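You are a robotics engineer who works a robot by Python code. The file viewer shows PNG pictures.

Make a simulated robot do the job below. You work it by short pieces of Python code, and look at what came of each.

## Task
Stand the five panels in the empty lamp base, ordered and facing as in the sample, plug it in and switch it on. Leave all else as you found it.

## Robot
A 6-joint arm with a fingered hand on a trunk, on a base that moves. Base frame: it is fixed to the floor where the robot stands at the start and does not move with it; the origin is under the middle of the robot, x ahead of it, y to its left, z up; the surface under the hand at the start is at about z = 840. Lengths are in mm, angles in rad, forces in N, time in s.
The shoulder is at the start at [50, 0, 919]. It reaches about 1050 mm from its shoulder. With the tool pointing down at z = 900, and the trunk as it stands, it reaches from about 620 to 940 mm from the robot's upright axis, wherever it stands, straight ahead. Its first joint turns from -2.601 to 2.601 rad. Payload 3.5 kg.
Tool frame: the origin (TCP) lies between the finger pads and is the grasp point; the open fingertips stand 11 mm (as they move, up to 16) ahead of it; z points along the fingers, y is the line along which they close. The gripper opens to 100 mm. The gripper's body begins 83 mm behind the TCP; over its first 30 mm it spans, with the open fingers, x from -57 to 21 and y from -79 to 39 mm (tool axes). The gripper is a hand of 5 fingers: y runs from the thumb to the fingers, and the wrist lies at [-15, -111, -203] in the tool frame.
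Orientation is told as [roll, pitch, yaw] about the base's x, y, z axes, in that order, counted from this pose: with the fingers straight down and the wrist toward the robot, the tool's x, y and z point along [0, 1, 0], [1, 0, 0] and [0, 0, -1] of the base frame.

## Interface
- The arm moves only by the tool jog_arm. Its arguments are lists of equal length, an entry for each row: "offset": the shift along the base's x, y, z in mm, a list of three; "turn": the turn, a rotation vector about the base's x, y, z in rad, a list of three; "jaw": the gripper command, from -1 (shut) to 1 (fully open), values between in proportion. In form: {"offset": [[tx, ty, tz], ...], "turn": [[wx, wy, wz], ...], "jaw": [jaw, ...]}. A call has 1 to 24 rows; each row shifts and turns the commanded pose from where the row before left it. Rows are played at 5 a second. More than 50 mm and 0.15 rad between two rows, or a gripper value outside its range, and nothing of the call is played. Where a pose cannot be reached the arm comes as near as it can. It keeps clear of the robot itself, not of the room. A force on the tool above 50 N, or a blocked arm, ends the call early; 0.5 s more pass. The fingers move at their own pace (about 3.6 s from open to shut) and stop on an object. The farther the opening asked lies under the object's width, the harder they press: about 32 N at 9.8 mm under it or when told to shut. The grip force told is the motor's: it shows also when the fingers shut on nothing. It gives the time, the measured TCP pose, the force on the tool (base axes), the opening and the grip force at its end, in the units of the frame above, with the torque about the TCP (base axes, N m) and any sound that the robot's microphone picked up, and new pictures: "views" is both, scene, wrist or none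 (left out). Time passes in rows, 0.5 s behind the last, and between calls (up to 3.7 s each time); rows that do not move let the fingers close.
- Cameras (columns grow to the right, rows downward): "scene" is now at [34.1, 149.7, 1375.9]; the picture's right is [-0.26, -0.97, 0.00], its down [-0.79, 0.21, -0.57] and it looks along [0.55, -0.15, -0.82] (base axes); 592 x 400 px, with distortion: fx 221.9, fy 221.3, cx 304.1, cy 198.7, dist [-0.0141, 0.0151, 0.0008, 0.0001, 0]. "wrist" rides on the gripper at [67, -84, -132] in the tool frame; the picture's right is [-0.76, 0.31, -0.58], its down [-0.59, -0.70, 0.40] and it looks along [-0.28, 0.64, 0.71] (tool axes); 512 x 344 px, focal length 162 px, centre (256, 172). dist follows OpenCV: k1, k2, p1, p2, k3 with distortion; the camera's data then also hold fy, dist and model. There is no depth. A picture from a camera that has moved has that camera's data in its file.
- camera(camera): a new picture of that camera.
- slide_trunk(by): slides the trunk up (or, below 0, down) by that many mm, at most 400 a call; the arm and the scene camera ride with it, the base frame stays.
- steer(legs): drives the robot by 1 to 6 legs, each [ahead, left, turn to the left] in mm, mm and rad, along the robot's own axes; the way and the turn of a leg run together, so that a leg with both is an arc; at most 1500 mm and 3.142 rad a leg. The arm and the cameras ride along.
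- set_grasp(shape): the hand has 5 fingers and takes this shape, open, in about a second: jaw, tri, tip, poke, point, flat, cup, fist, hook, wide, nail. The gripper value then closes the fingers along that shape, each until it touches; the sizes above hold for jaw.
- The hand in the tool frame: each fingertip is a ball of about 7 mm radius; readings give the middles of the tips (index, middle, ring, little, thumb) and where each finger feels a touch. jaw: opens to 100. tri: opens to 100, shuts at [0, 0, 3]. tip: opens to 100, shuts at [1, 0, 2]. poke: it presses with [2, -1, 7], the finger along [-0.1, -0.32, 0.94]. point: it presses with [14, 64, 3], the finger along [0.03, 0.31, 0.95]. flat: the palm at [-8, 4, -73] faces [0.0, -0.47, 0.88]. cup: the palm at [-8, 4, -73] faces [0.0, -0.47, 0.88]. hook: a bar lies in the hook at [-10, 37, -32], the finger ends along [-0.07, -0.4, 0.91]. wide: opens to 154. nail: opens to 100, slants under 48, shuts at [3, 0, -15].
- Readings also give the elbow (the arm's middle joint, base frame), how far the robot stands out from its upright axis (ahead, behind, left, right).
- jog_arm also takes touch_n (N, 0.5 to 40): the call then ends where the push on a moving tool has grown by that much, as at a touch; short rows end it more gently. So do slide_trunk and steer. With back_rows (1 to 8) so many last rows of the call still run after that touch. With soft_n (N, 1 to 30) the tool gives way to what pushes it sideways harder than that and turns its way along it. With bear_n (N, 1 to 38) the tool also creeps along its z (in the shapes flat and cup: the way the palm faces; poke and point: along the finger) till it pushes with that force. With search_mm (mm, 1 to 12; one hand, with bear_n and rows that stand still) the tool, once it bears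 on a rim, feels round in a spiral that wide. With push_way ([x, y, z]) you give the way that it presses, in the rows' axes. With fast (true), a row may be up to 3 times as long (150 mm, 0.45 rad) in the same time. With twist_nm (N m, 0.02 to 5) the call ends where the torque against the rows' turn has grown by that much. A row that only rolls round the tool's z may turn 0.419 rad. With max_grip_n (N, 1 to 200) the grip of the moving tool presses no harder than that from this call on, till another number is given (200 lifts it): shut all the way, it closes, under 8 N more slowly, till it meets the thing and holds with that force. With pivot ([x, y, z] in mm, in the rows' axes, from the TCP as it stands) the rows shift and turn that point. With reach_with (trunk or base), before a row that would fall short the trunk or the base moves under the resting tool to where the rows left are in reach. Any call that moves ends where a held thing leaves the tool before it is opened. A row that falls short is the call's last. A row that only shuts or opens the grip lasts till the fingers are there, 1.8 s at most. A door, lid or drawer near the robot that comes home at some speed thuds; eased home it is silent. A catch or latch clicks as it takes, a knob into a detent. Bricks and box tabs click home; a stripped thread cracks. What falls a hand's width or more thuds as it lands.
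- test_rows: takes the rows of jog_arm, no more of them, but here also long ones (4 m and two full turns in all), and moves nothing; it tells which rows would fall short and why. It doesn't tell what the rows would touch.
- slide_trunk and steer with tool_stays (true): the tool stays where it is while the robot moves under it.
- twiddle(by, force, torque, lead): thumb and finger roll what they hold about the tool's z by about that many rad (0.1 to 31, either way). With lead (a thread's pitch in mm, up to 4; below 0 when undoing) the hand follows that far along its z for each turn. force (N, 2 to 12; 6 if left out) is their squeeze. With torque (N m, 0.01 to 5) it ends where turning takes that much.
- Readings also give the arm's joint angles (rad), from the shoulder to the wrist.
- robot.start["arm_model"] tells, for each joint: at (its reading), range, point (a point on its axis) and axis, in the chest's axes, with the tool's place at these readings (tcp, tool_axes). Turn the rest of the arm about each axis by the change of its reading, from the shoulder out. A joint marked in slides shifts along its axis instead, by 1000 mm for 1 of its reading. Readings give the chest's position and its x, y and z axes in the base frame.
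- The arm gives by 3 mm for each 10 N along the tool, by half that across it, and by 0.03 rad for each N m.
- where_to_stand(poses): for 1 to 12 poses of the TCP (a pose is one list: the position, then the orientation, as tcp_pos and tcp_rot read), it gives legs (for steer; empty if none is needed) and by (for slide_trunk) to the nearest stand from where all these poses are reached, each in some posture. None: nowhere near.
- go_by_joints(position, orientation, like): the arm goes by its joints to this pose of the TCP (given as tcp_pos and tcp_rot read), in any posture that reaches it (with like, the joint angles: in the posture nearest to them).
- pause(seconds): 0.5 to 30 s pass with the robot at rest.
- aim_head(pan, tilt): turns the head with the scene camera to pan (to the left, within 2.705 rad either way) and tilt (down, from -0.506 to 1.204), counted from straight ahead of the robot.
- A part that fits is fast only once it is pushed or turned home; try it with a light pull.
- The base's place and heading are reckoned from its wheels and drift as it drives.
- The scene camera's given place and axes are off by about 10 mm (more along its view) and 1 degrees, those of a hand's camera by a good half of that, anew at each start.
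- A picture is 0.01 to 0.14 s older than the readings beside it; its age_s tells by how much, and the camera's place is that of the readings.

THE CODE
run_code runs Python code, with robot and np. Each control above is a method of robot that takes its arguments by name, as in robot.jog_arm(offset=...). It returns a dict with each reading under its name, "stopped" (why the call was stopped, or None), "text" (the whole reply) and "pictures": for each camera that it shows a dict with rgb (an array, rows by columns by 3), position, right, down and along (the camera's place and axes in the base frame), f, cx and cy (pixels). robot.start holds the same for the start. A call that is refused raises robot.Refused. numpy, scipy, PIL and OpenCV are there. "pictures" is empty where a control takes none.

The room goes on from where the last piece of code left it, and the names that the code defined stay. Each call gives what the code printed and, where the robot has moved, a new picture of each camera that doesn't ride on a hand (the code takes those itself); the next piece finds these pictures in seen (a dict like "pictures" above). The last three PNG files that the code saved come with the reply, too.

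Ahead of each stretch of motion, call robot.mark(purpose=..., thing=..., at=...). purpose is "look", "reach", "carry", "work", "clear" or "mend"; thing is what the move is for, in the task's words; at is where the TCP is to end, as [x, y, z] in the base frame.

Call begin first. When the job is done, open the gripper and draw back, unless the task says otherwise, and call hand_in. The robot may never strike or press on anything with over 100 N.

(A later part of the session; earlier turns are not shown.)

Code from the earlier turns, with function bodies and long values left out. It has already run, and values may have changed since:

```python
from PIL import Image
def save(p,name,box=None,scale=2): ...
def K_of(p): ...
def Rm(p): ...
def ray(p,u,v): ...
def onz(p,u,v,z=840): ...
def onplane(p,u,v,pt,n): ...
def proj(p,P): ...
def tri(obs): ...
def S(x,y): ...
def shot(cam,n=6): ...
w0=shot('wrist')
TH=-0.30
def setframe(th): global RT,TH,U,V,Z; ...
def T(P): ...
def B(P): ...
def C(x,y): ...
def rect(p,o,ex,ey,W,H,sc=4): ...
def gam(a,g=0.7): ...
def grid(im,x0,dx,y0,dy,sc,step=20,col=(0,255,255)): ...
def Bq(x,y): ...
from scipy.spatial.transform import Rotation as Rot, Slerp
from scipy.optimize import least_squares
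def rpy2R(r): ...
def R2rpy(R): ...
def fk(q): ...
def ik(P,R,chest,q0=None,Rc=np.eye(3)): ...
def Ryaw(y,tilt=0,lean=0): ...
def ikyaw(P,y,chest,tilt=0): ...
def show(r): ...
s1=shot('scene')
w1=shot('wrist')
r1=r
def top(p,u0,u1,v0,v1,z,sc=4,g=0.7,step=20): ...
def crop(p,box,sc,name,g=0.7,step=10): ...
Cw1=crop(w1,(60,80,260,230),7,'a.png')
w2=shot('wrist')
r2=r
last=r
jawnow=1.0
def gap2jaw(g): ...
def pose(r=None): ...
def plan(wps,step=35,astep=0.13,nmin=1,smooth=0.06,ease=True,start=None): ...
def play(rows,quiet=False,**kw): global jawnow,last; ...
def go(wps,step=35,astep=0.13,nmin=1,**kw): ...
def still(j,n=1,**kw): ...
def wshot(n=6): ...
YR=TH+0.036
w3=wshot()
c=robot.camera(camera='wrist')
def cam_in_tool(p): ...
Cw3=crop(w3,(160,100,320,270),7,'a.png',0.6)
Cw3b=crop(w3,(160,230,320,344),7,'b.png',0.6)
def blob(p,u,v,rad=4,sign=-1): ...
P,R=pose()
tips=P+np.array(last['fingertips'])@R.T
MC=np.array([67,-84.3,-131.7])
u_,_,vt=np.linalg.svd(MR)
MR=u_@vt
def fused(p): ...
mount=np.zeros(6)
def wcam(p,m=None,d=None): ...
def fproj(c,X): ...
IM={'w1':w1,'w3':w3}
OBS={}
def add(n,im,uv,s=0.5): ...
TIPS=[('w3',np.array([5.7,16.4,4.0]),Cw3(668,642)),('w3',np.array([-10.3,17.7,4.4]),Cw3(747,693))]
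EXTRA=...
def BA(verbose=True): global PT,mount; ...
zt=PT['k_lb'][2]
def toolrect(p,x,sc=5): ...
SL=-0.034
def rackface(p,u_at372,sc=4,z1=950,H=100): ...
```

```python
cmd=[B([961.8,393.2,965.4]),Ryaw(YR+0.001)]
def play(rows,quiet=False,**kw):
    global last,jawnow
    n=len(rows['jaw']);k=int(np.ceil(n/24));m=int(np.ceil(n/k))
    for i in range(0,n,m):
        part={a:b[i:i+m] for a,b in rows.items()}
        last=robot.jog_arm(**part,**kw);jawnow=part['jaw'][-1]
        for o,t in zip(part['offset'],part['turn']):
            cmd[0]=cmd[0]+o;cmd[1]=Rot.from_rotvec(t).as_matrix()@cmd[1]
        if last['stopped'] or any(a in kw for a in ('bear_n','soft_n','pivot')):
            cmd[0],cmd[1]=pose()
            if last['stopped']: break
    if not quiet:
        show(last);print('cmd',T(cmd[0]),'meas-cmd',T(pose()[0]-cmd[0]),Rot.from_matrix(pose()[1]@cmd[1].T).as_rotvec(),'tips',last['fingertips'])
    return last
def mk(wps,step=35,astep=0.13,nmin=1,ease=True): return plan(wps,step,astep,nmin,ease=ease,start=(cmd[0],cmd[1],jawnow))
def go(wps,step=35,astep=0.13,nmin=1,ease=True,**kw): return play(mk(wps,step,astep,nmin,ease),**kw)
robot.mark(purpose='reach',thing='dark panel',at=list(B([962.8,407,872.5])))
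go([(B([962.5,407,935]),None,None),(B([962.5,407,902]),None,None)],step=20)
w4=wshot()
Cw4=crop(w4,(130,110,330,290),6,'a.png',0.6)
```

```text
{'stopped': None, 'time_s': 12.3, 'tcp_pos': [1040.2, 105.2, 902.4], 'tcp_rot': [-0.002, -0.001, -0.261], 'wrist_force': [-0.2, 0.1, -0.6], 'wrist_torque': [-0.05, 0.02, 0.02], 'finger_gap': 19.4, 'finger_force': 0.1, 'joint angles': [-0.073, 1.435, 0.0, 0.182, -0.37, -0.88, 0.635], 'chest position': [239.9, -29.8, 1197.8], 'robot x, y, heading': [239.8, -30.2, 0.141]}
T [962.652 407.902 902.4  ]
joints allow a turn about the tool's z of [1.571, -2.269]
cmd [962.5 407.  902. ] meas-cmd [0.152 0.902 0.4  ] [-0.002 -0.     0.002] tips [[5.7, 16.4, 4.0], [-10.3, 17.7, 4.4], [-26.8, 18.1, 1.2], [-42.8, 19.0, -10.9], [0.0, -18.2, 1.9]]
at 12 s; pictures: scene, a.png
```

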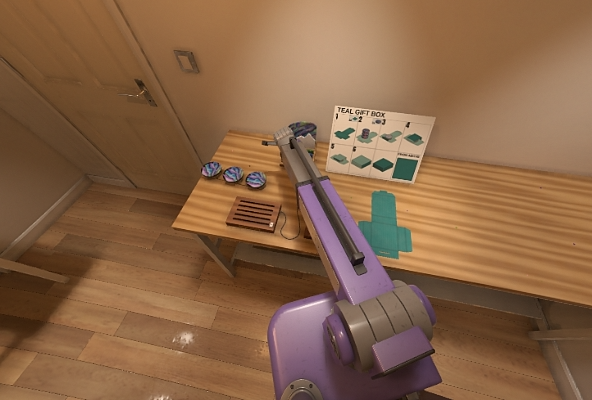

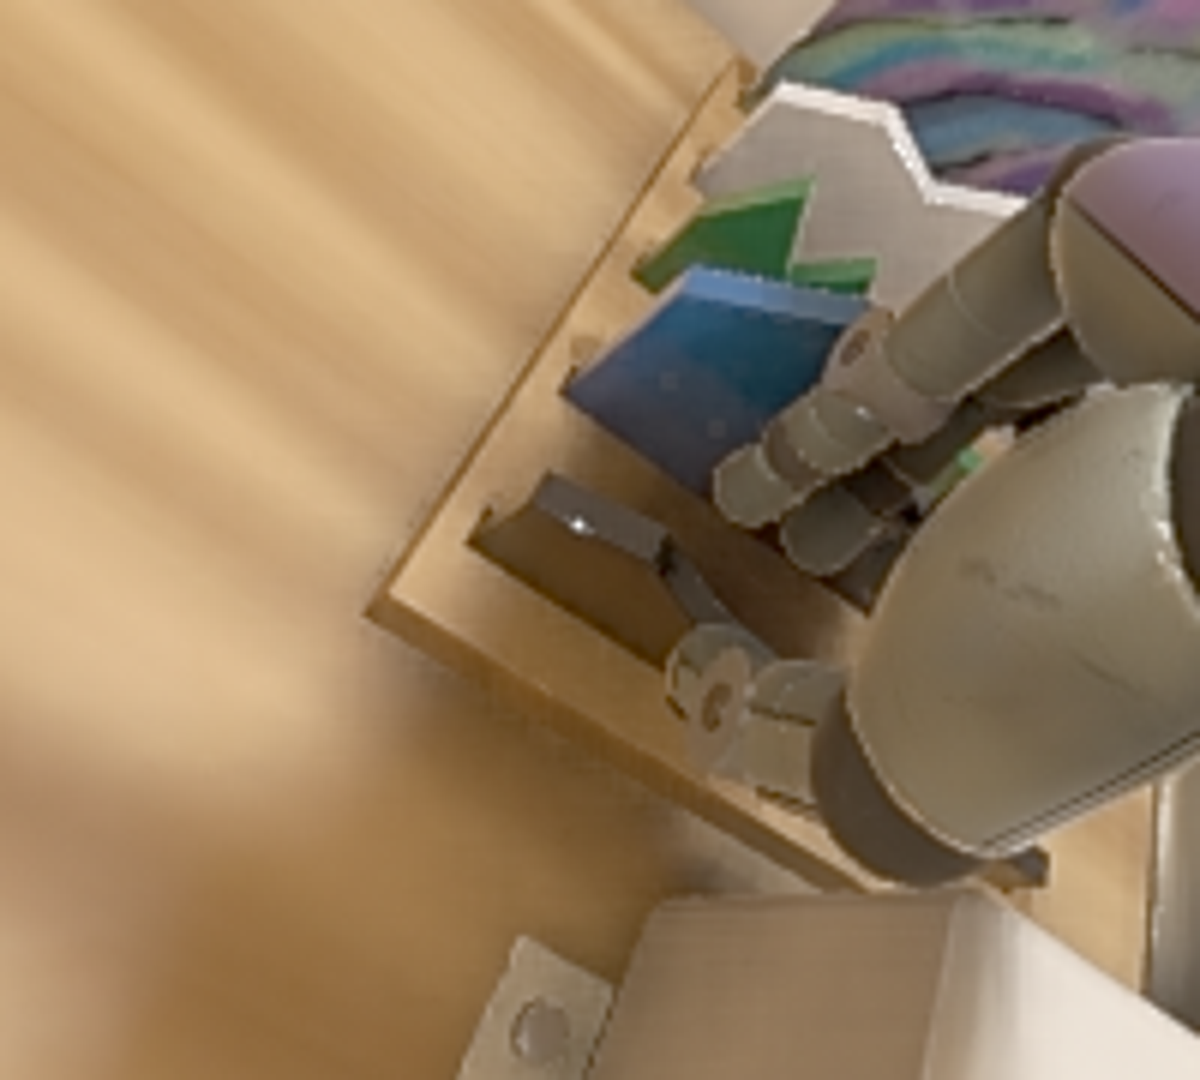

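```python
IM['w4']=w4
for n,b in dict(rack_fl=(387,594),k_lb=(473,541),k_lt=(534,503),b_lb=(564,396),b_lt=(679,294),g_t1=(806,194),w_lt=(772,100),w_p1=(887,121),w_v1=(926,203)).items(): add(n,'w4',Cw4(*b))
add('tab_bl','w4',Cw4(521,935));add('tab_bl','w3',Cw3b(205,208))
BA()
```

```text
mount [0.851 1.585 0.861] [-2.197 -4.659 -0.445] sd [1.587 2.151 2.51 ] [5.039 4.013 3.932] cost 16.788504395726115 47
rack_fl [942.  452.1 857.4] [1.5 1.8 2.3] [0.4, 0.2, 0.2]
k_lb [958.8 445.2 857.8] [1.5 1.8 2.2] [0.6, 0.1, 0.4]
k_lt [958.3 444.2 884.9] [1.5 1.7 2.4] [0.3, 0.4, 0.2]
k_rb [963.5 295.3 857.6] [1.7 1.7 2.3] [0.2, 0.3]
b_lb [998.3 445.9 857.8] [1.5 1.7 2.3] [0.2, 0.1, 0.1]
b_lt [999.1 446.  904.9] [1.5 1.7 2.4] [0.1, 0.2, 0.2]
b_pk [999.7 419.2 928.5] [1.6 1.6 2.5] [0.1, 0.1]
g_t1 [1039.2  435.4  910.5] [1.6 1.6 2.4] [0.0, 0.1, 0.1]
g_t2 [1039.8  411.4  904.3] [1.7 1.6 2.6] [0.2, 0.2]
g_t3 [1039.8  388.1  898.6] [1.7 1.6 2.6] [0.1, 0.1]
w_lt [1077.9  449.4  894.9] [1.8 1.6 2.6] [0.3, 0.2, 0.1]
w_p1 [1079.3  426.5  911.2] [1.7 1.6 2.6] [0.5, 0.0, 0.3]
w_v1 [1079.2  404.4  903.3] [1.7 1.6 2.6] [0.4, 0.3, 0.3]
a_lt [1119.9  451.7  937.9] [2.5 1.7 2.9] [0.9, 0.6]
card [951.3 222.6 845.6] [1.9 1.8 2.6] [0.0, 0.0]
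T_speck [915.2 599.8 840.9] [1.7 2.5 2.6] [0.2, 0.1]
T_blue [924.8 212.8 840.7] [2.  1.9 2.5] [0.2, 0.2]
sock_bl [925.5 372.8 926.7] [2.  2.1 3.5] [0.3, 0.2]
sock_br [926.3 305.1 927.6] [2.  2.3 3.4] [0.1, 0.1]
sock_fl [869.5 371.9 926.6] [1.9 2.1 3.1] [0.1, 0.1]
tab_bl [910.  394.8 840.5] [1.6 2.9 6.3] [0.1, 0.1]
at 12 s; pictures: none, as the robot has not moved
```

```python
go([(B([963.0,407,873]),None,None)],step=8,touch_n=4)
if not last['stopped']:
    w5=wshot()
    still(-1,3,max_grip_n=16)
    w6=wshot()
    Cw5=crop(w5,(130,130,350,310),6,'a.png',0.55)
    Cw6=crop(w6,(130,130,350,310),6,'b.png',0.55)
```

```text
{'stopped': "stopped in row 4: the force on the tool changed by as much as was asked; the commanded pose now lies on the row's line, as far along as the tool got", 'time_s': 13.8, 'tcp_pos': [1040.5, 104.7, 888.3], 'tcp_rot': [-0.002, -0.002, -0.261], 'wrist_force': [-0.5, -0.3, 0.5], 'wrist_torque': [-0.03, -0.03, -0.02], 'finger_gap': 19.4, 'finger_force': 0.1, 'joint angles': [-0.072, 1.41, 0.0, 0.183, -0.379, -0.855, 0.648], 'chest position': [239.7, -29.9, 1197.8], 'robot x, y, heading': [239.8, -30.2, 0.141]}
T [963.087 407.513 888.3  ]
touch [None, [-7.7, 46.6, -25.6], None, None, None]
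joints allow a turn about the tool's z of [1.571, -2.094]
stopped in row 4 the force on the tool changed by as much as was asked; the commanded pose now lies on the row's line, as far along as the tool got
cmd [963.087 407.513 888.3  ] meas-cmd [0. 0. 0.] [0. 0. 0.] tips [[5.7, 16.4, 4.0], [-11.6, 17.2, 4.2], [-26.8, 18.1, 1.2], [-42.8, 19.0, -10.9], [-0.5, -18.2, 2.7]]
at 14 s; pictures: scene
```

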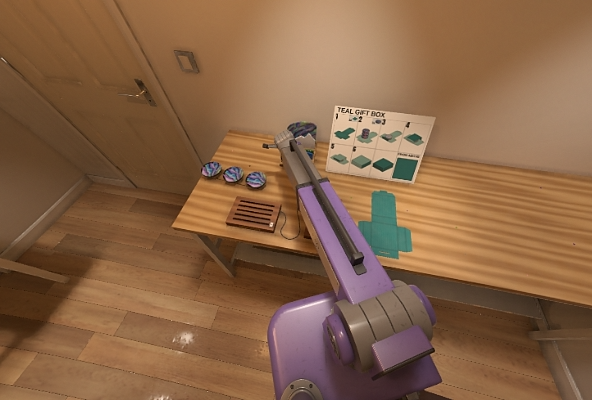

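```python
w5=wshot()
Cw5=crop(w5,(130,110,330,290),6,'a.png',0.6)
c=wcam(w5)
for n in ['rack_fl','k_lb','k_lt','b_lb','b_lt','g_t1','w_lt','tab_bl']: print(n,((fproj(c,PT[n])[0]+.5-[130,110])*6).round())
```

```text
rack_fl [410. 576.]
k_lb [497. 521.]
k_lt [567. 476.]
b_lb [592. 369.]
b_lt [720. 254.]
g_t1 [848. 154.]
w_lt [806.  63.]
tab_bl [551. 939.]
at 14 s; pictures: a.png
```

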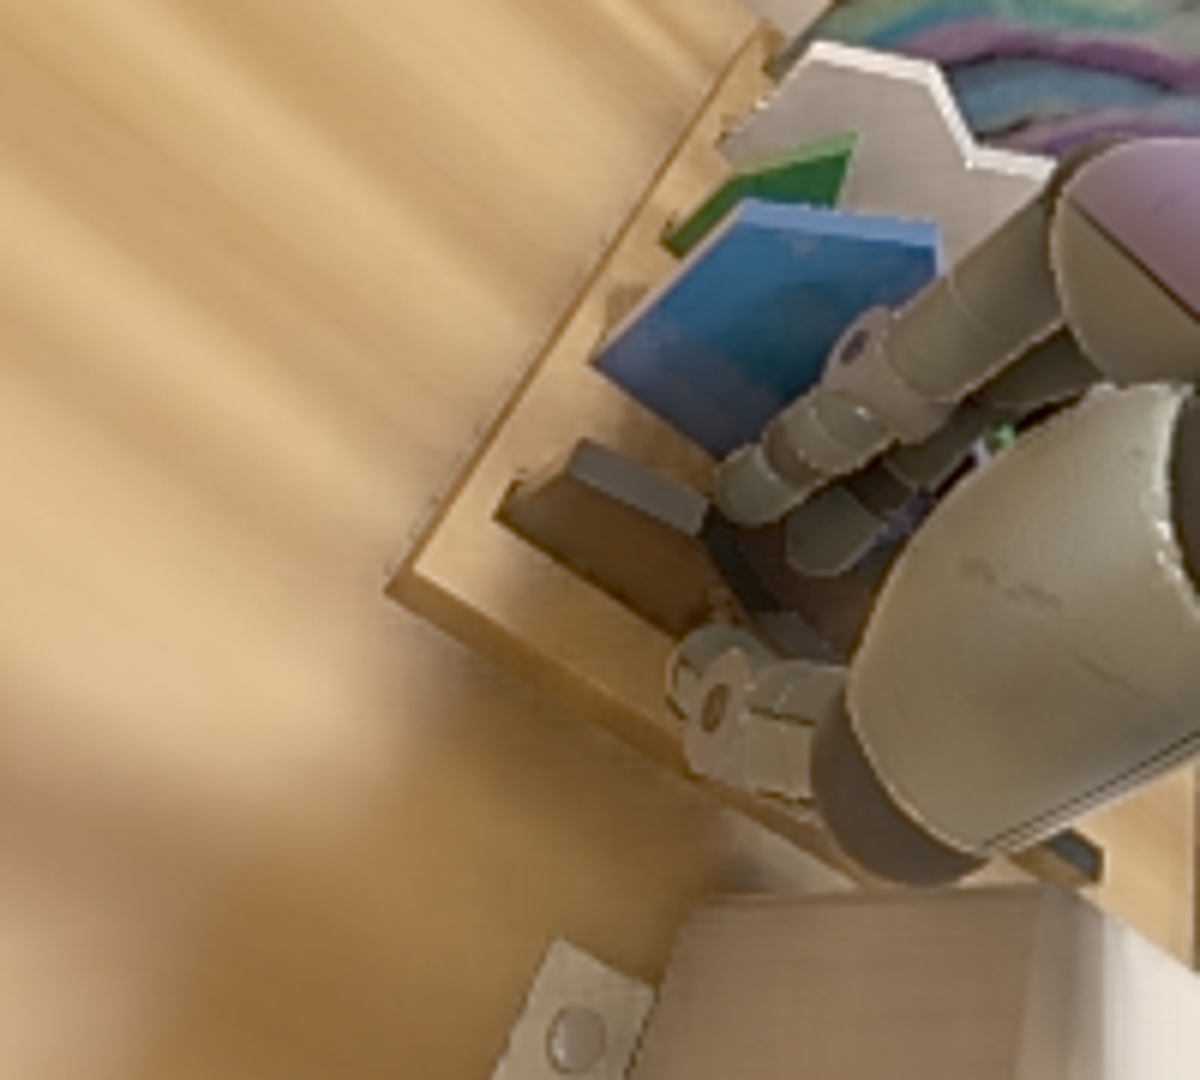

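```python
def chestnow(): return np.array(last['chest position']),np.array(last['chest axes']).T
def ikp(Pt,y,tilt=0,lean=0):
    ch,Rc=chestnow();q=None
    for t in np.linspace(0,1,8): q=ik(B(Pt),Ryaw(0.14+(TH+y-0.14)*t,tilt*t,lean*t),ch,q,Rc)
    return q
for tl in (-.17,-.22,-.28):
  for ln in (-.22,-.26):
    print(tl,ln,ikp((596,447,883),np.pi,tl,ln),ikp((596,447,915),np.pi,tl,ln))
print(T(onz(wcam(w5),*Cw5(735,222),905.5)))
```

```text
-0.17 -0.22 [-0.223  1.338  0.     0.132  0.645 -1.947 -2.501] [-0.223  1.389  0.     0.125  0.658 -1.988 -2.467]
-0.17 -0.26 [-0.218  1.33   0.     0.139  0.666 -1.976 -2.501] [-0.218  1.381  0.     0.132  0.68  -2.016 -2.466]
-0.22 -0.22 [-0.212  1.334  0.     0.127  0.666 -1.932 -2.541] [-0.212  1.386  0.     0.12   0.679 -1.972 -2.506]
-0.22 -0.26 [-0.206  1.327  0.     0.134  0.686 -1.962 -2.541] [-0.206  1.378  0.     0.127  0.7   -2.002 -2.505]
-0.28 -0.22 [-0.198  1.329  0.     0.121  0.692 -1.915 -2.589] [-0.198  1.381  0.     0.114  0.705 -1.955 -2.553]
-0.28 -0.26 [-0.193  1.322  0.     0.129  0.711 -1.947 -2.59 ] [-0.193  1.373  0.     0.122  0.725 -1.986 -2.553]
[1007.348  446.744  905.5  ]
at 14 s; pictures: none, as the robot has not moved
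```

```python
robot.mark(purpose='mend',thing='dark panel',at=list(B([962,411,887])))
YR=TH+0.033
go([(B([962,411,887]),Ryaw(YR,-.22,-.23),gap2jaw(15))],step=8,astep=0.09)
w6=wshot()
Cw6=crop(w6,(130,130,350,310),6,'a.png',0.55)
c=wcam(w6)
for n in ['rack_fl','k_lb','k_lt','b_lb','b_lt','g_t1','w_lt','tab_bl']: print(n,((fproj(c,PT[n])[0]+.5-[130,130])*6).round())
```

```text
{'stopped': None, 'time_s': 15.3, 'tcp_pos': [1041.1, 109.1, 886.2], 'tcp_rot': [-0.226, -0.221, -0.221], 'wrist_force': [-0.4, 0.2, -0.4], 'wrist_torque': [-0.03, -0.03, -0.01], 'finger_gap': 16.0, 'finger_force': 0.1, 'joint angles': [-0.164, 1.358, 0.0, 0.173, -0.827, -0.815, 0.895], 'chest position': [239.8, -29.7, 1197.8], 'robot x, y, heading': [239.8, -30.2, 0.141]}
T [962.36  411.893 886.2  ]
joints allow a turn about the tool's z of [1.745, -2.443]
cmd [962. 411. 887.] meas-cmd [ 0.36   0.893 -0.8  ] [ 0.     0.003 -0.005] tips [[6.4, 14.8, 4.3], [-10.4, 15.4, 4.1], [-27.1, 14.3, 1.5], [-43.0, 16.2, -10.7], [-0.6, -15.6, 3.8]]
rack_fl [427. 443.]
k_lb [504. 396.]
k_lt [622. 343.]
b_lb [579. 258.]
b_lt [764. 148.]
g_t1 [847.  82.]
w_lt [781.   1.]
tab_bl [532. 862.]
at 15 s; pictures: scene, a.png
```

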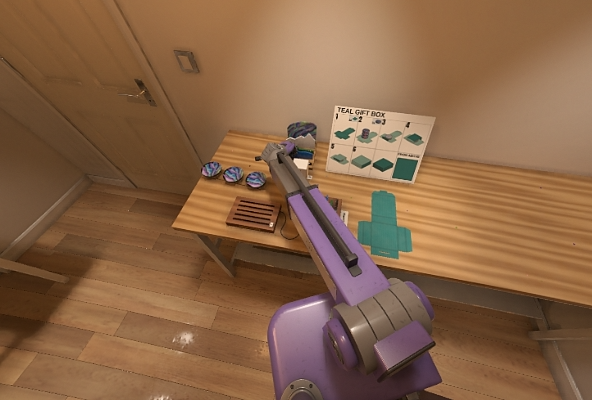

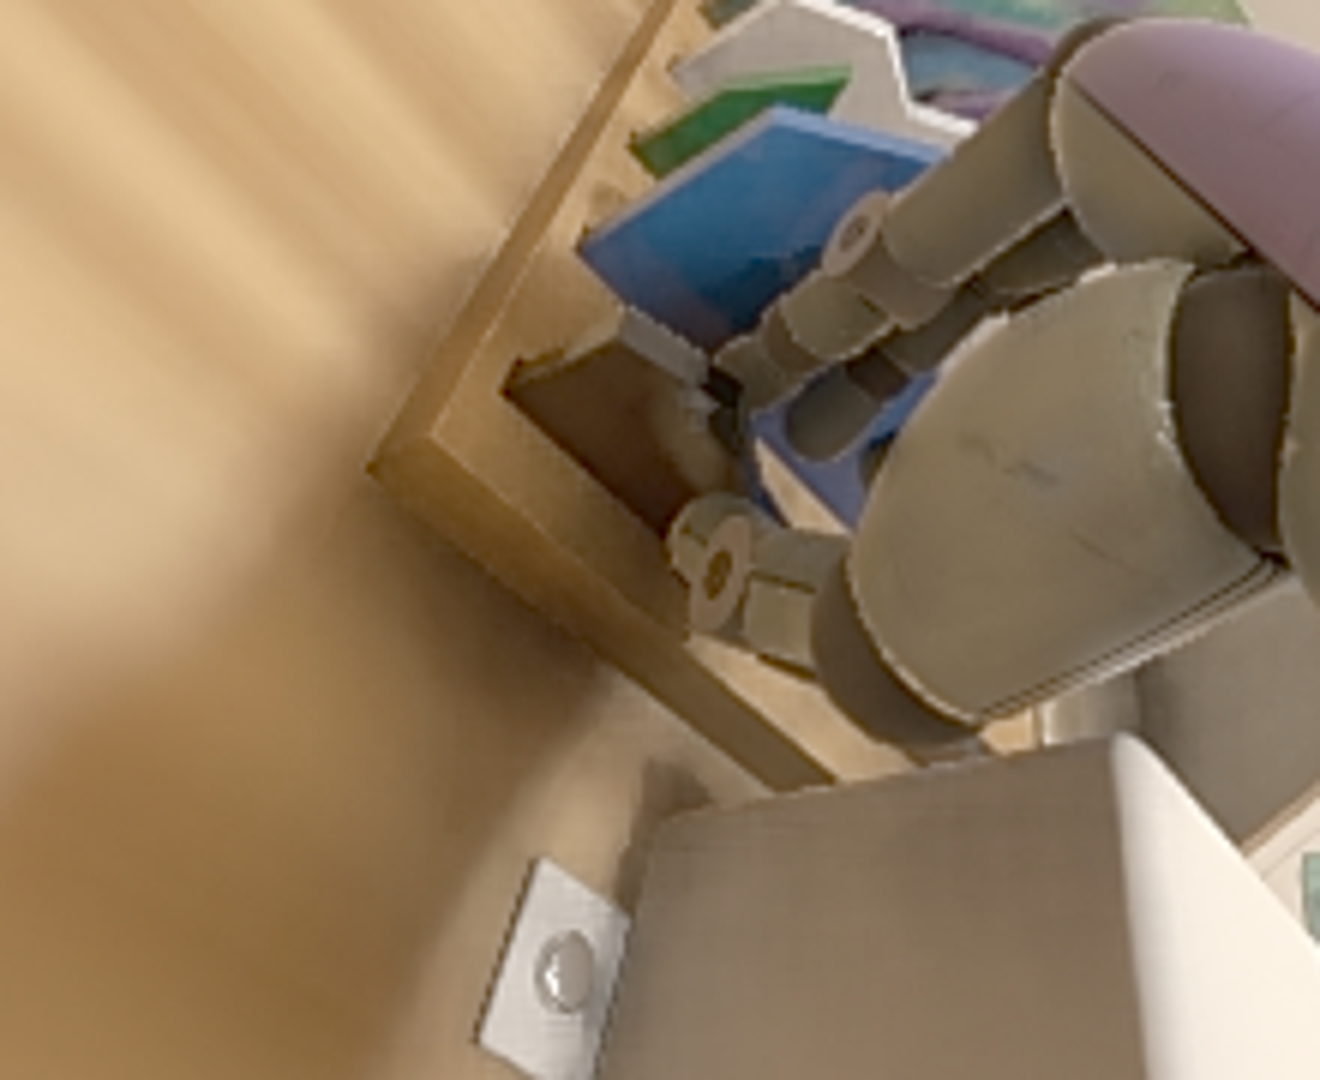

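```python
robot.mark(purpose='reach',thing='dark panel',at=list(B([962.8,411,875])))
go([(B([962.6,410.5,875]),None,None)],step=6,touch_n=4)
if not last['stopped']:
    w7=wshot()
    still(-1,2,max_grip_n=16)
    w8=wshot()
    Cw7=crop(w7,(130,130,350,310),6,'a.png',0.55)
    Cw8=crop(w8,(130,130,350,310),6,'b.png',0.55)
```

```text
{'stopped': None, 'time_s': 16.5, 'tcp_pos': [1041.6, 108.8, 874.0], 'tcp_rot': [-0.225, -0.221, -0.221], 'wrist_force': [-0.2, -0.7, 0.4], 'wrist_torque': [0.0, -0.03, 0.01], 'finger_gap': 16.0, 'finger_force': 0.1, 'joint angles': [-0.162, 1.34, 0.0, 0.176, -0.838, -0.805, 0.913], 'chest position': [239.8, -29.7, 1197.8], 'robot x, y, heading': [239.8, -30.2, 0.141]}
T [962.926 411.754 874.   ]
joints allow a turn about the tool's z of [1.571, -2.443]
cmd [962.6 410.5 875. ] meas-cmd [ 0.326  1.254 -1.   ] [ 0.001  0.003 -0.005] tips [[6.4, 14.8, 4.3], [-10.4, 15.4, 4.1], [-27.1, 14.3, 1.5], [-43.0, 16.2, -10.7], [-0.6, -15.6, 3.8]]
{'stopped': None, 'time_s': 18.8, 'tcp_pos': [1039.2, 109.2, 874.9], 'tcp_rot': [-0.226, -0.219, -0.221], 'wrist_force': [-1.2, 0.5, 0.3], 'wrist_torque': [0.01, 0.06, -0.03], 'finger_gap': 5.7, 'finger_force': 11.5, 'joint angles': [-0.164, 1.34, 0.0, 0.176, -0.838, -0.805, 0.911], 'chest position': [239.7, -29.7, 1197.8], 'robot x, y, heading': [239.7, -30.2, 0.141]}
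T [960.515 411.427 874.9  ]
mean force [0.05, 0.05, 0.3]
touch [[6.3, 5.3, 1.3], [-9.6, 3.8, 2.3], [-25.4, 3.7, 6.4], None, [0.2, -4.1, 2.6]]
joints allow a turn about the tool's z of [1.571, -2.443]
cmd [962.6 410.5 875. ] meas-cmd [-2.085  0.927 -0.1  ] [ 0.001  0.005 -0.005] tips [[6.1, 10.4, 2.1], [-10.2, 8.2, 4.2], [-26.7, 4.1, 0.0], [-43.4, 8.1, -12.0], [0.4, -9.0, 2.2]]
at 19 s; pictures: scene, a.png, b.png
```

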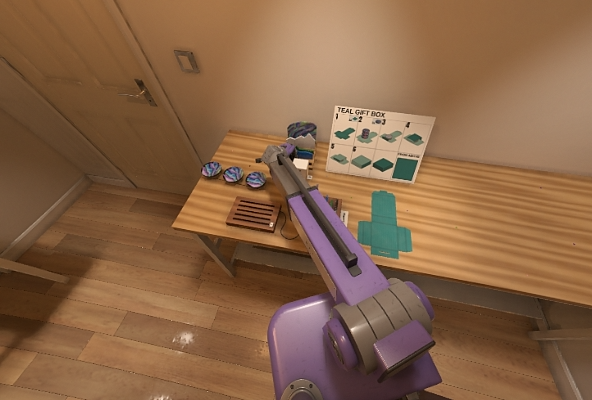

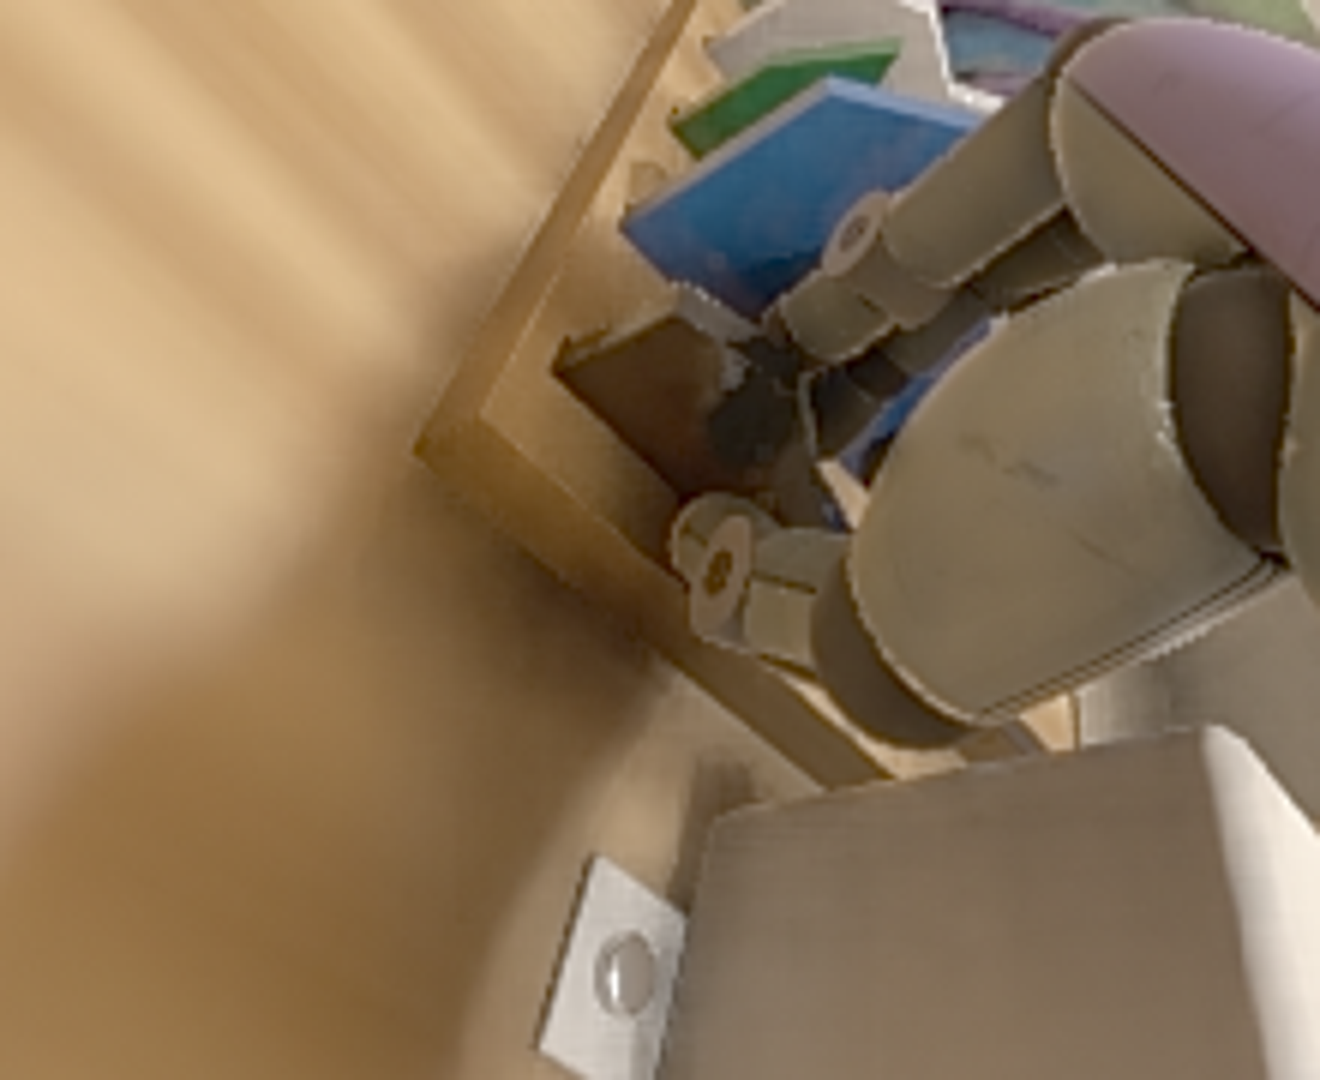

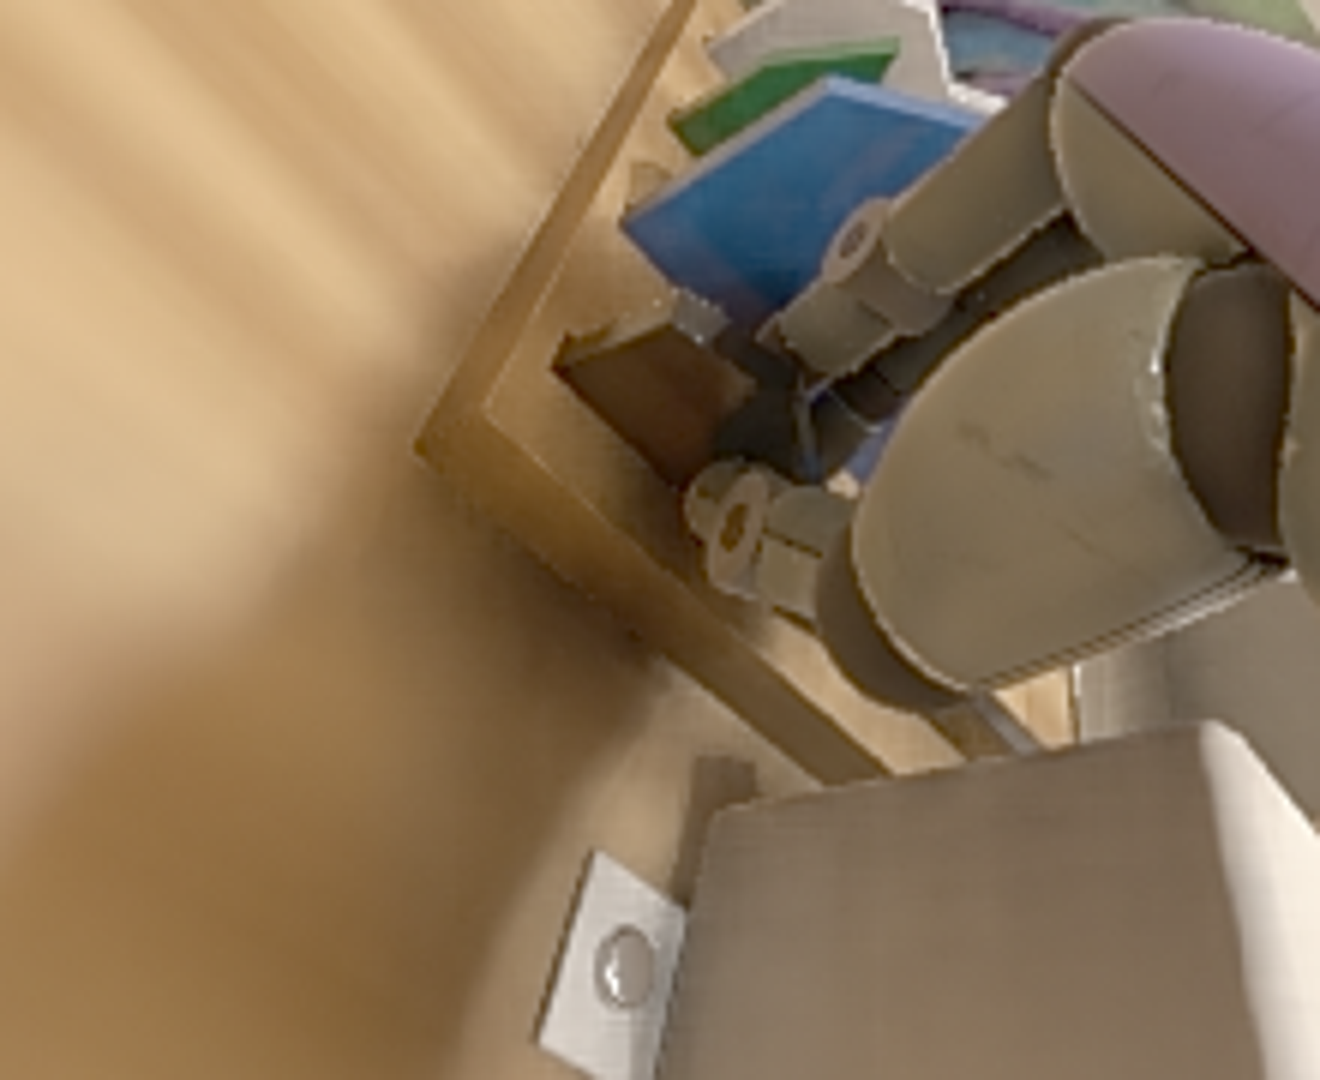

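```python
def rowsT(offs,j=None): return dict(offset=[list(B(o)) for o in offs],turn=[[0,0,0]]*len(offs),jaw=[jawnow if j is None else j]*len(offs))
robot.mark(purpose='carry',thing='dark panel',at=list(B([596,447,883])))
play(rowsT([(0,0,3),(0,0,5),(0,0,7),(-1,0,10),(-3,0,18),(-3,0,25),(-5,2,25),(-4,2,12)]))
w9=wshot()
Cw9=crop(w9,(190,140,370,300),7,'a.png',0.55)
```

```text
{'stopped': None, 'time_s': 20.8, 'tcp_pos': [1025.0, 117.0, 981.2], 'tcp_rot': [-0.225, -0.221, -0.221], 'wrist_force': [0.4, -0.3, 0.1], 'wrist_torque': [0.04, 0.02, -0.03], 'finger_gap': 5.6, 'finger_force': 11.1, 'joint angles': [-0.182, 1.501, 0.0, 0.148, -0.749, -0.929, 0.78], 'chest position': [239.7, -29.7, 1197.8], 'robot x, y, heading': [239.7, -30.2, 0.141]}
T [944.644 414.683 981.2  ]
touch [[6.3, 5.6, 2.2], [-10.3, 3.6, 3.0], None, None, [-0.5, -5.0, 3.3]]
joints allow a turn about the tool's z of [1.92, -2.793]
cmd [946.6 414.5 980. ] meas-cmd [-1.956  0.183  1.2  ] [ 0.001  0.003 -0.005] tips [[6.1, 10.4, 2.1], [-10.4, 8.8, 2.7], [-26.5, 5.7, -0.3], [-43.4, 8.1, -12.0], [1.6, -8.9, 2.7]]
at 21 s; pictures: scene, a.png
```

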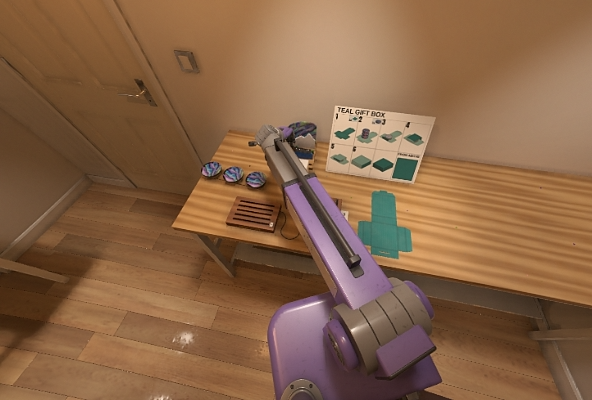

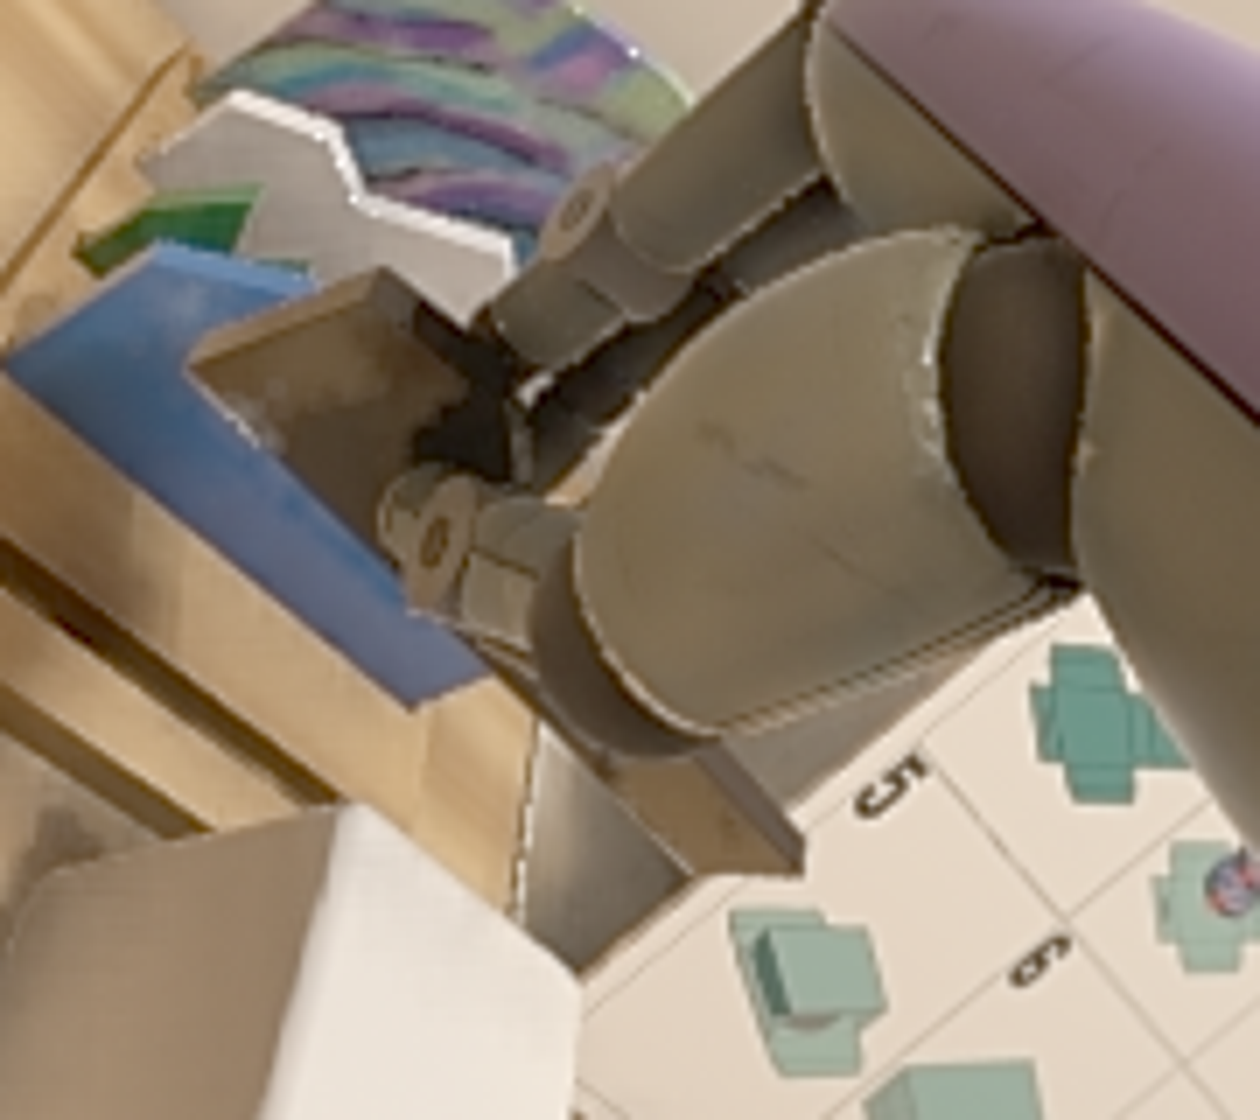

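```python
# panel frame: axis0 = thickness (thumb side -> fingers), axis1 = toward the hand's +x end, axis2 = up; origin = middle of bottom edge
THK=7.0
def toolcam():
    M=Rot.from_rotvec(mount[3:]).as_matrix()@MR
    return dict(position=MC+mount[:3],right=M[0],down=M[1],along=M[2],f=w9['f'],cx=256.,cy=172.)
def inhand(pts,tips,Rguess,tguess,d0=12,sd=3,Rtool=None):
    tc=toolcam();tips=np.array(tips)
    wi=(tips[4,0]-tips[1,0])/(tips[0,0]-tips[1,0]);mid=(tips[4]+wi*tips[0]+(1-wi)*tips[1])/2
    def f(x):
        R=Rot.from_rotvec(x[3:6]).as_matrix()@Rguess;res=[]
        for q,uv in pts:
            q=np.array([q[0]*THK/2,q[1],0 if q[2] is None else q[2]+x[6]])
            res+=list((fproj(tc,x[:3]+R@q)[0]-uv)/.4)
        res+=[(mid-x[:3])@R[:,0]/.7,(x[6]-d0)/sd]
        return res
    r=least_squares(f,np.r_[tguess,0,0,0,d0]);x=r.x;R=Rot.from_rotvec(x[3:6]).as_matrix()@Rguess
    print('res',np.round(r.fun,1),'depth',x[6],'sd',np.sqrt(np.diag(np.linalg.inv(r.jac.T@r.jac))))
    print('turn from guess (panel axes)',Rguess.T@x[3:6],'shift',Rguess.T@(x[:3]-tguess),'TCP in panel',-R.T@x[:3])
    return x[:3],R
Rrack=Rot.from_euler('z',TH+0.033).as_matrix()
Pg,Rg=B([962,411,875]),cmd[1].copy()
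Rk0=Rg.T@Rrack;tk0=Rg.T@(B([964.6,370.2,845.7])-Pg)
tk,Rk=inhand([((-1,75,None),Cw9(188,368)),((-1,75,27),Cw9(368,292)),((1,75,27),Cw9(381,266)),((1,75,None),Cw9(205,337)),((-1,-75,None),Cw9(699,875)),((-1,-75,12),Cw9(803,875)),((1,-75,12),Cw9(805,836))],last['fingertips'],Rk0,tk0)
Cs1=lambda x,y:(190+x/8-.5,55+y/8-.5)
for n,q,X in [('rack_fl',(673,478),PT['rack_fl']),('speck',(369,500),PT['T_speck']),('b_pk',(750,280),PT['b_pk']),('card',(1135,545),PT['card'])]: print(n,T(onz(s1,*Cs1(*q),X[2])-X))
```

```text
res [-0.9  0.4 -0.7  1.5  1.  -1.7  0.5 -0.3  0.3  0.1 -0.1 -0.2 -0.1  0.2
 -0.5 -0.7] depth 9.816917983135369 sd [0.391 0.495 0.968 0.014 0.005 0.006 0.6  ]
turn from guess (panel axes) [ 0.017 -0.121 -0.024] shift [ 2.265 -0.031  1.061] TCP in panel [-1.1   41.305 27.836]
rack_fl [-10.327  -1.366   0.   ]
speck [-6.067  2.837  0.   ]
b_pk [-10.122   1.702   0.   ]
card [-13.502   1.829   0.   ]
at 21 s; pictures: none, as the robot has not moved
```

```python
def Rpan(yaw,roll=0,lean=0): return Rot.from_euler('z',yaw).as_matrix()@Rot.from_euler('x',roll).as_matrix()@Rot.from_euler('y',lean).as_matrix()
def toolfor(Xt,Rp,t,R):
    Rt=Rp@R.T;return B(Xt)-Rt@t,Rt
Pf,Rf=toolfor([599,488,886],Rpan(TH+np.pi),tk,Rk)
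print(T(Pf),R2rpy(Rf))
wps=[(B([860,440,985]),Rpan(TH+0.45)@Rk.T,None),(B([740,460,975]),Rpan(TH+1.6)@Rk.T,None),(B([630,452,940]),Rpan(TH+2.75)@Rk.T,None),(Pf,Rf,None)]
rows=mk(wps,astep=0.145)
print(len(rows['jaw']),robot.test_rows(**{k:v[:24] for k,v in rows.items()})['text'])
```

```text
[600.1   446.695 913.836] [-0.235 -0.103  2.918]
23 every row is in reach
fingertips at the last pose, as now bent (base frame): [[694.0, 247.0, 910.0], [699.0, 263.0, 914.0], [707.0, 277.0, 920.0], [709.0, 290.0, 936.0], [714.0, 248.0, 910.0]]
at 21 s; pictures: scene
```

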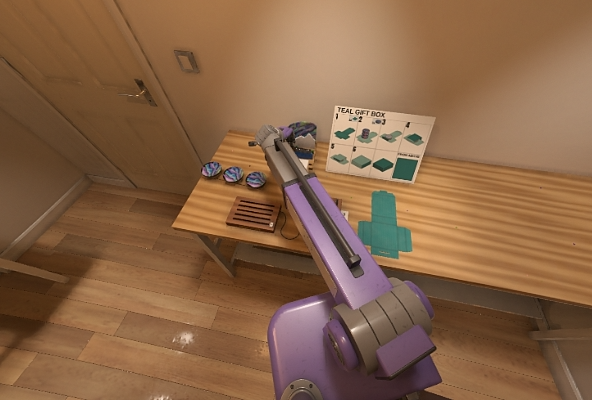

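```python
play(rows)
w10=wshot();s10=shot('scene')
save(dict(rgb=gam(w10['rgb'])),'b.png',None,2.5)
Cw10=crop(w10,(150,150,350,344),6,'a.png',0.55)
```

```text
{'stopped': None, 'time_s': 25.8, 'tcp_pos': [705.8, 252.3, 915.1], 'tcp_rot': [-0.234, -0.097, 2.915], 'wrist_force': [-0.3, -0.4, -0.8], 'wrist_torque': [-0.03, 0.02, 0.0], 'finger_gap': 2.7, 'finger_force': 11.4, 'joint angles': [-0.232, 1.412, 0.0, 0.103, 0.606, -1.908, -2.55], 'chest position': [239.5, -29.6, 1197.8], 'robot x, y, heading': [239.8, -30.2, 0.141]}
T [599.717 449.61  915.1  ]
touch [[6.2, 2.1, 1.8], [-11.0, 2.4, 2.5], None, None, [-1.2, -6.1, 3.3]]
joints allow a turn about the tool's z of [1.047, -0.524]
cmd [600.1   446.695 913.836] meas-cmd [-0.383  2.915  1.264] [-0.002 -0.006 -0.003] tips [[6.4, 7.8, 1.2], [-11.4, 8.2, 2.9], [-26.5, 5.7, -0.3], [-42.2, 7.0, -12.0], [-1.5, -10.7, 3.3]]
at 26 s; pictures: scene, b.png, a.png
```

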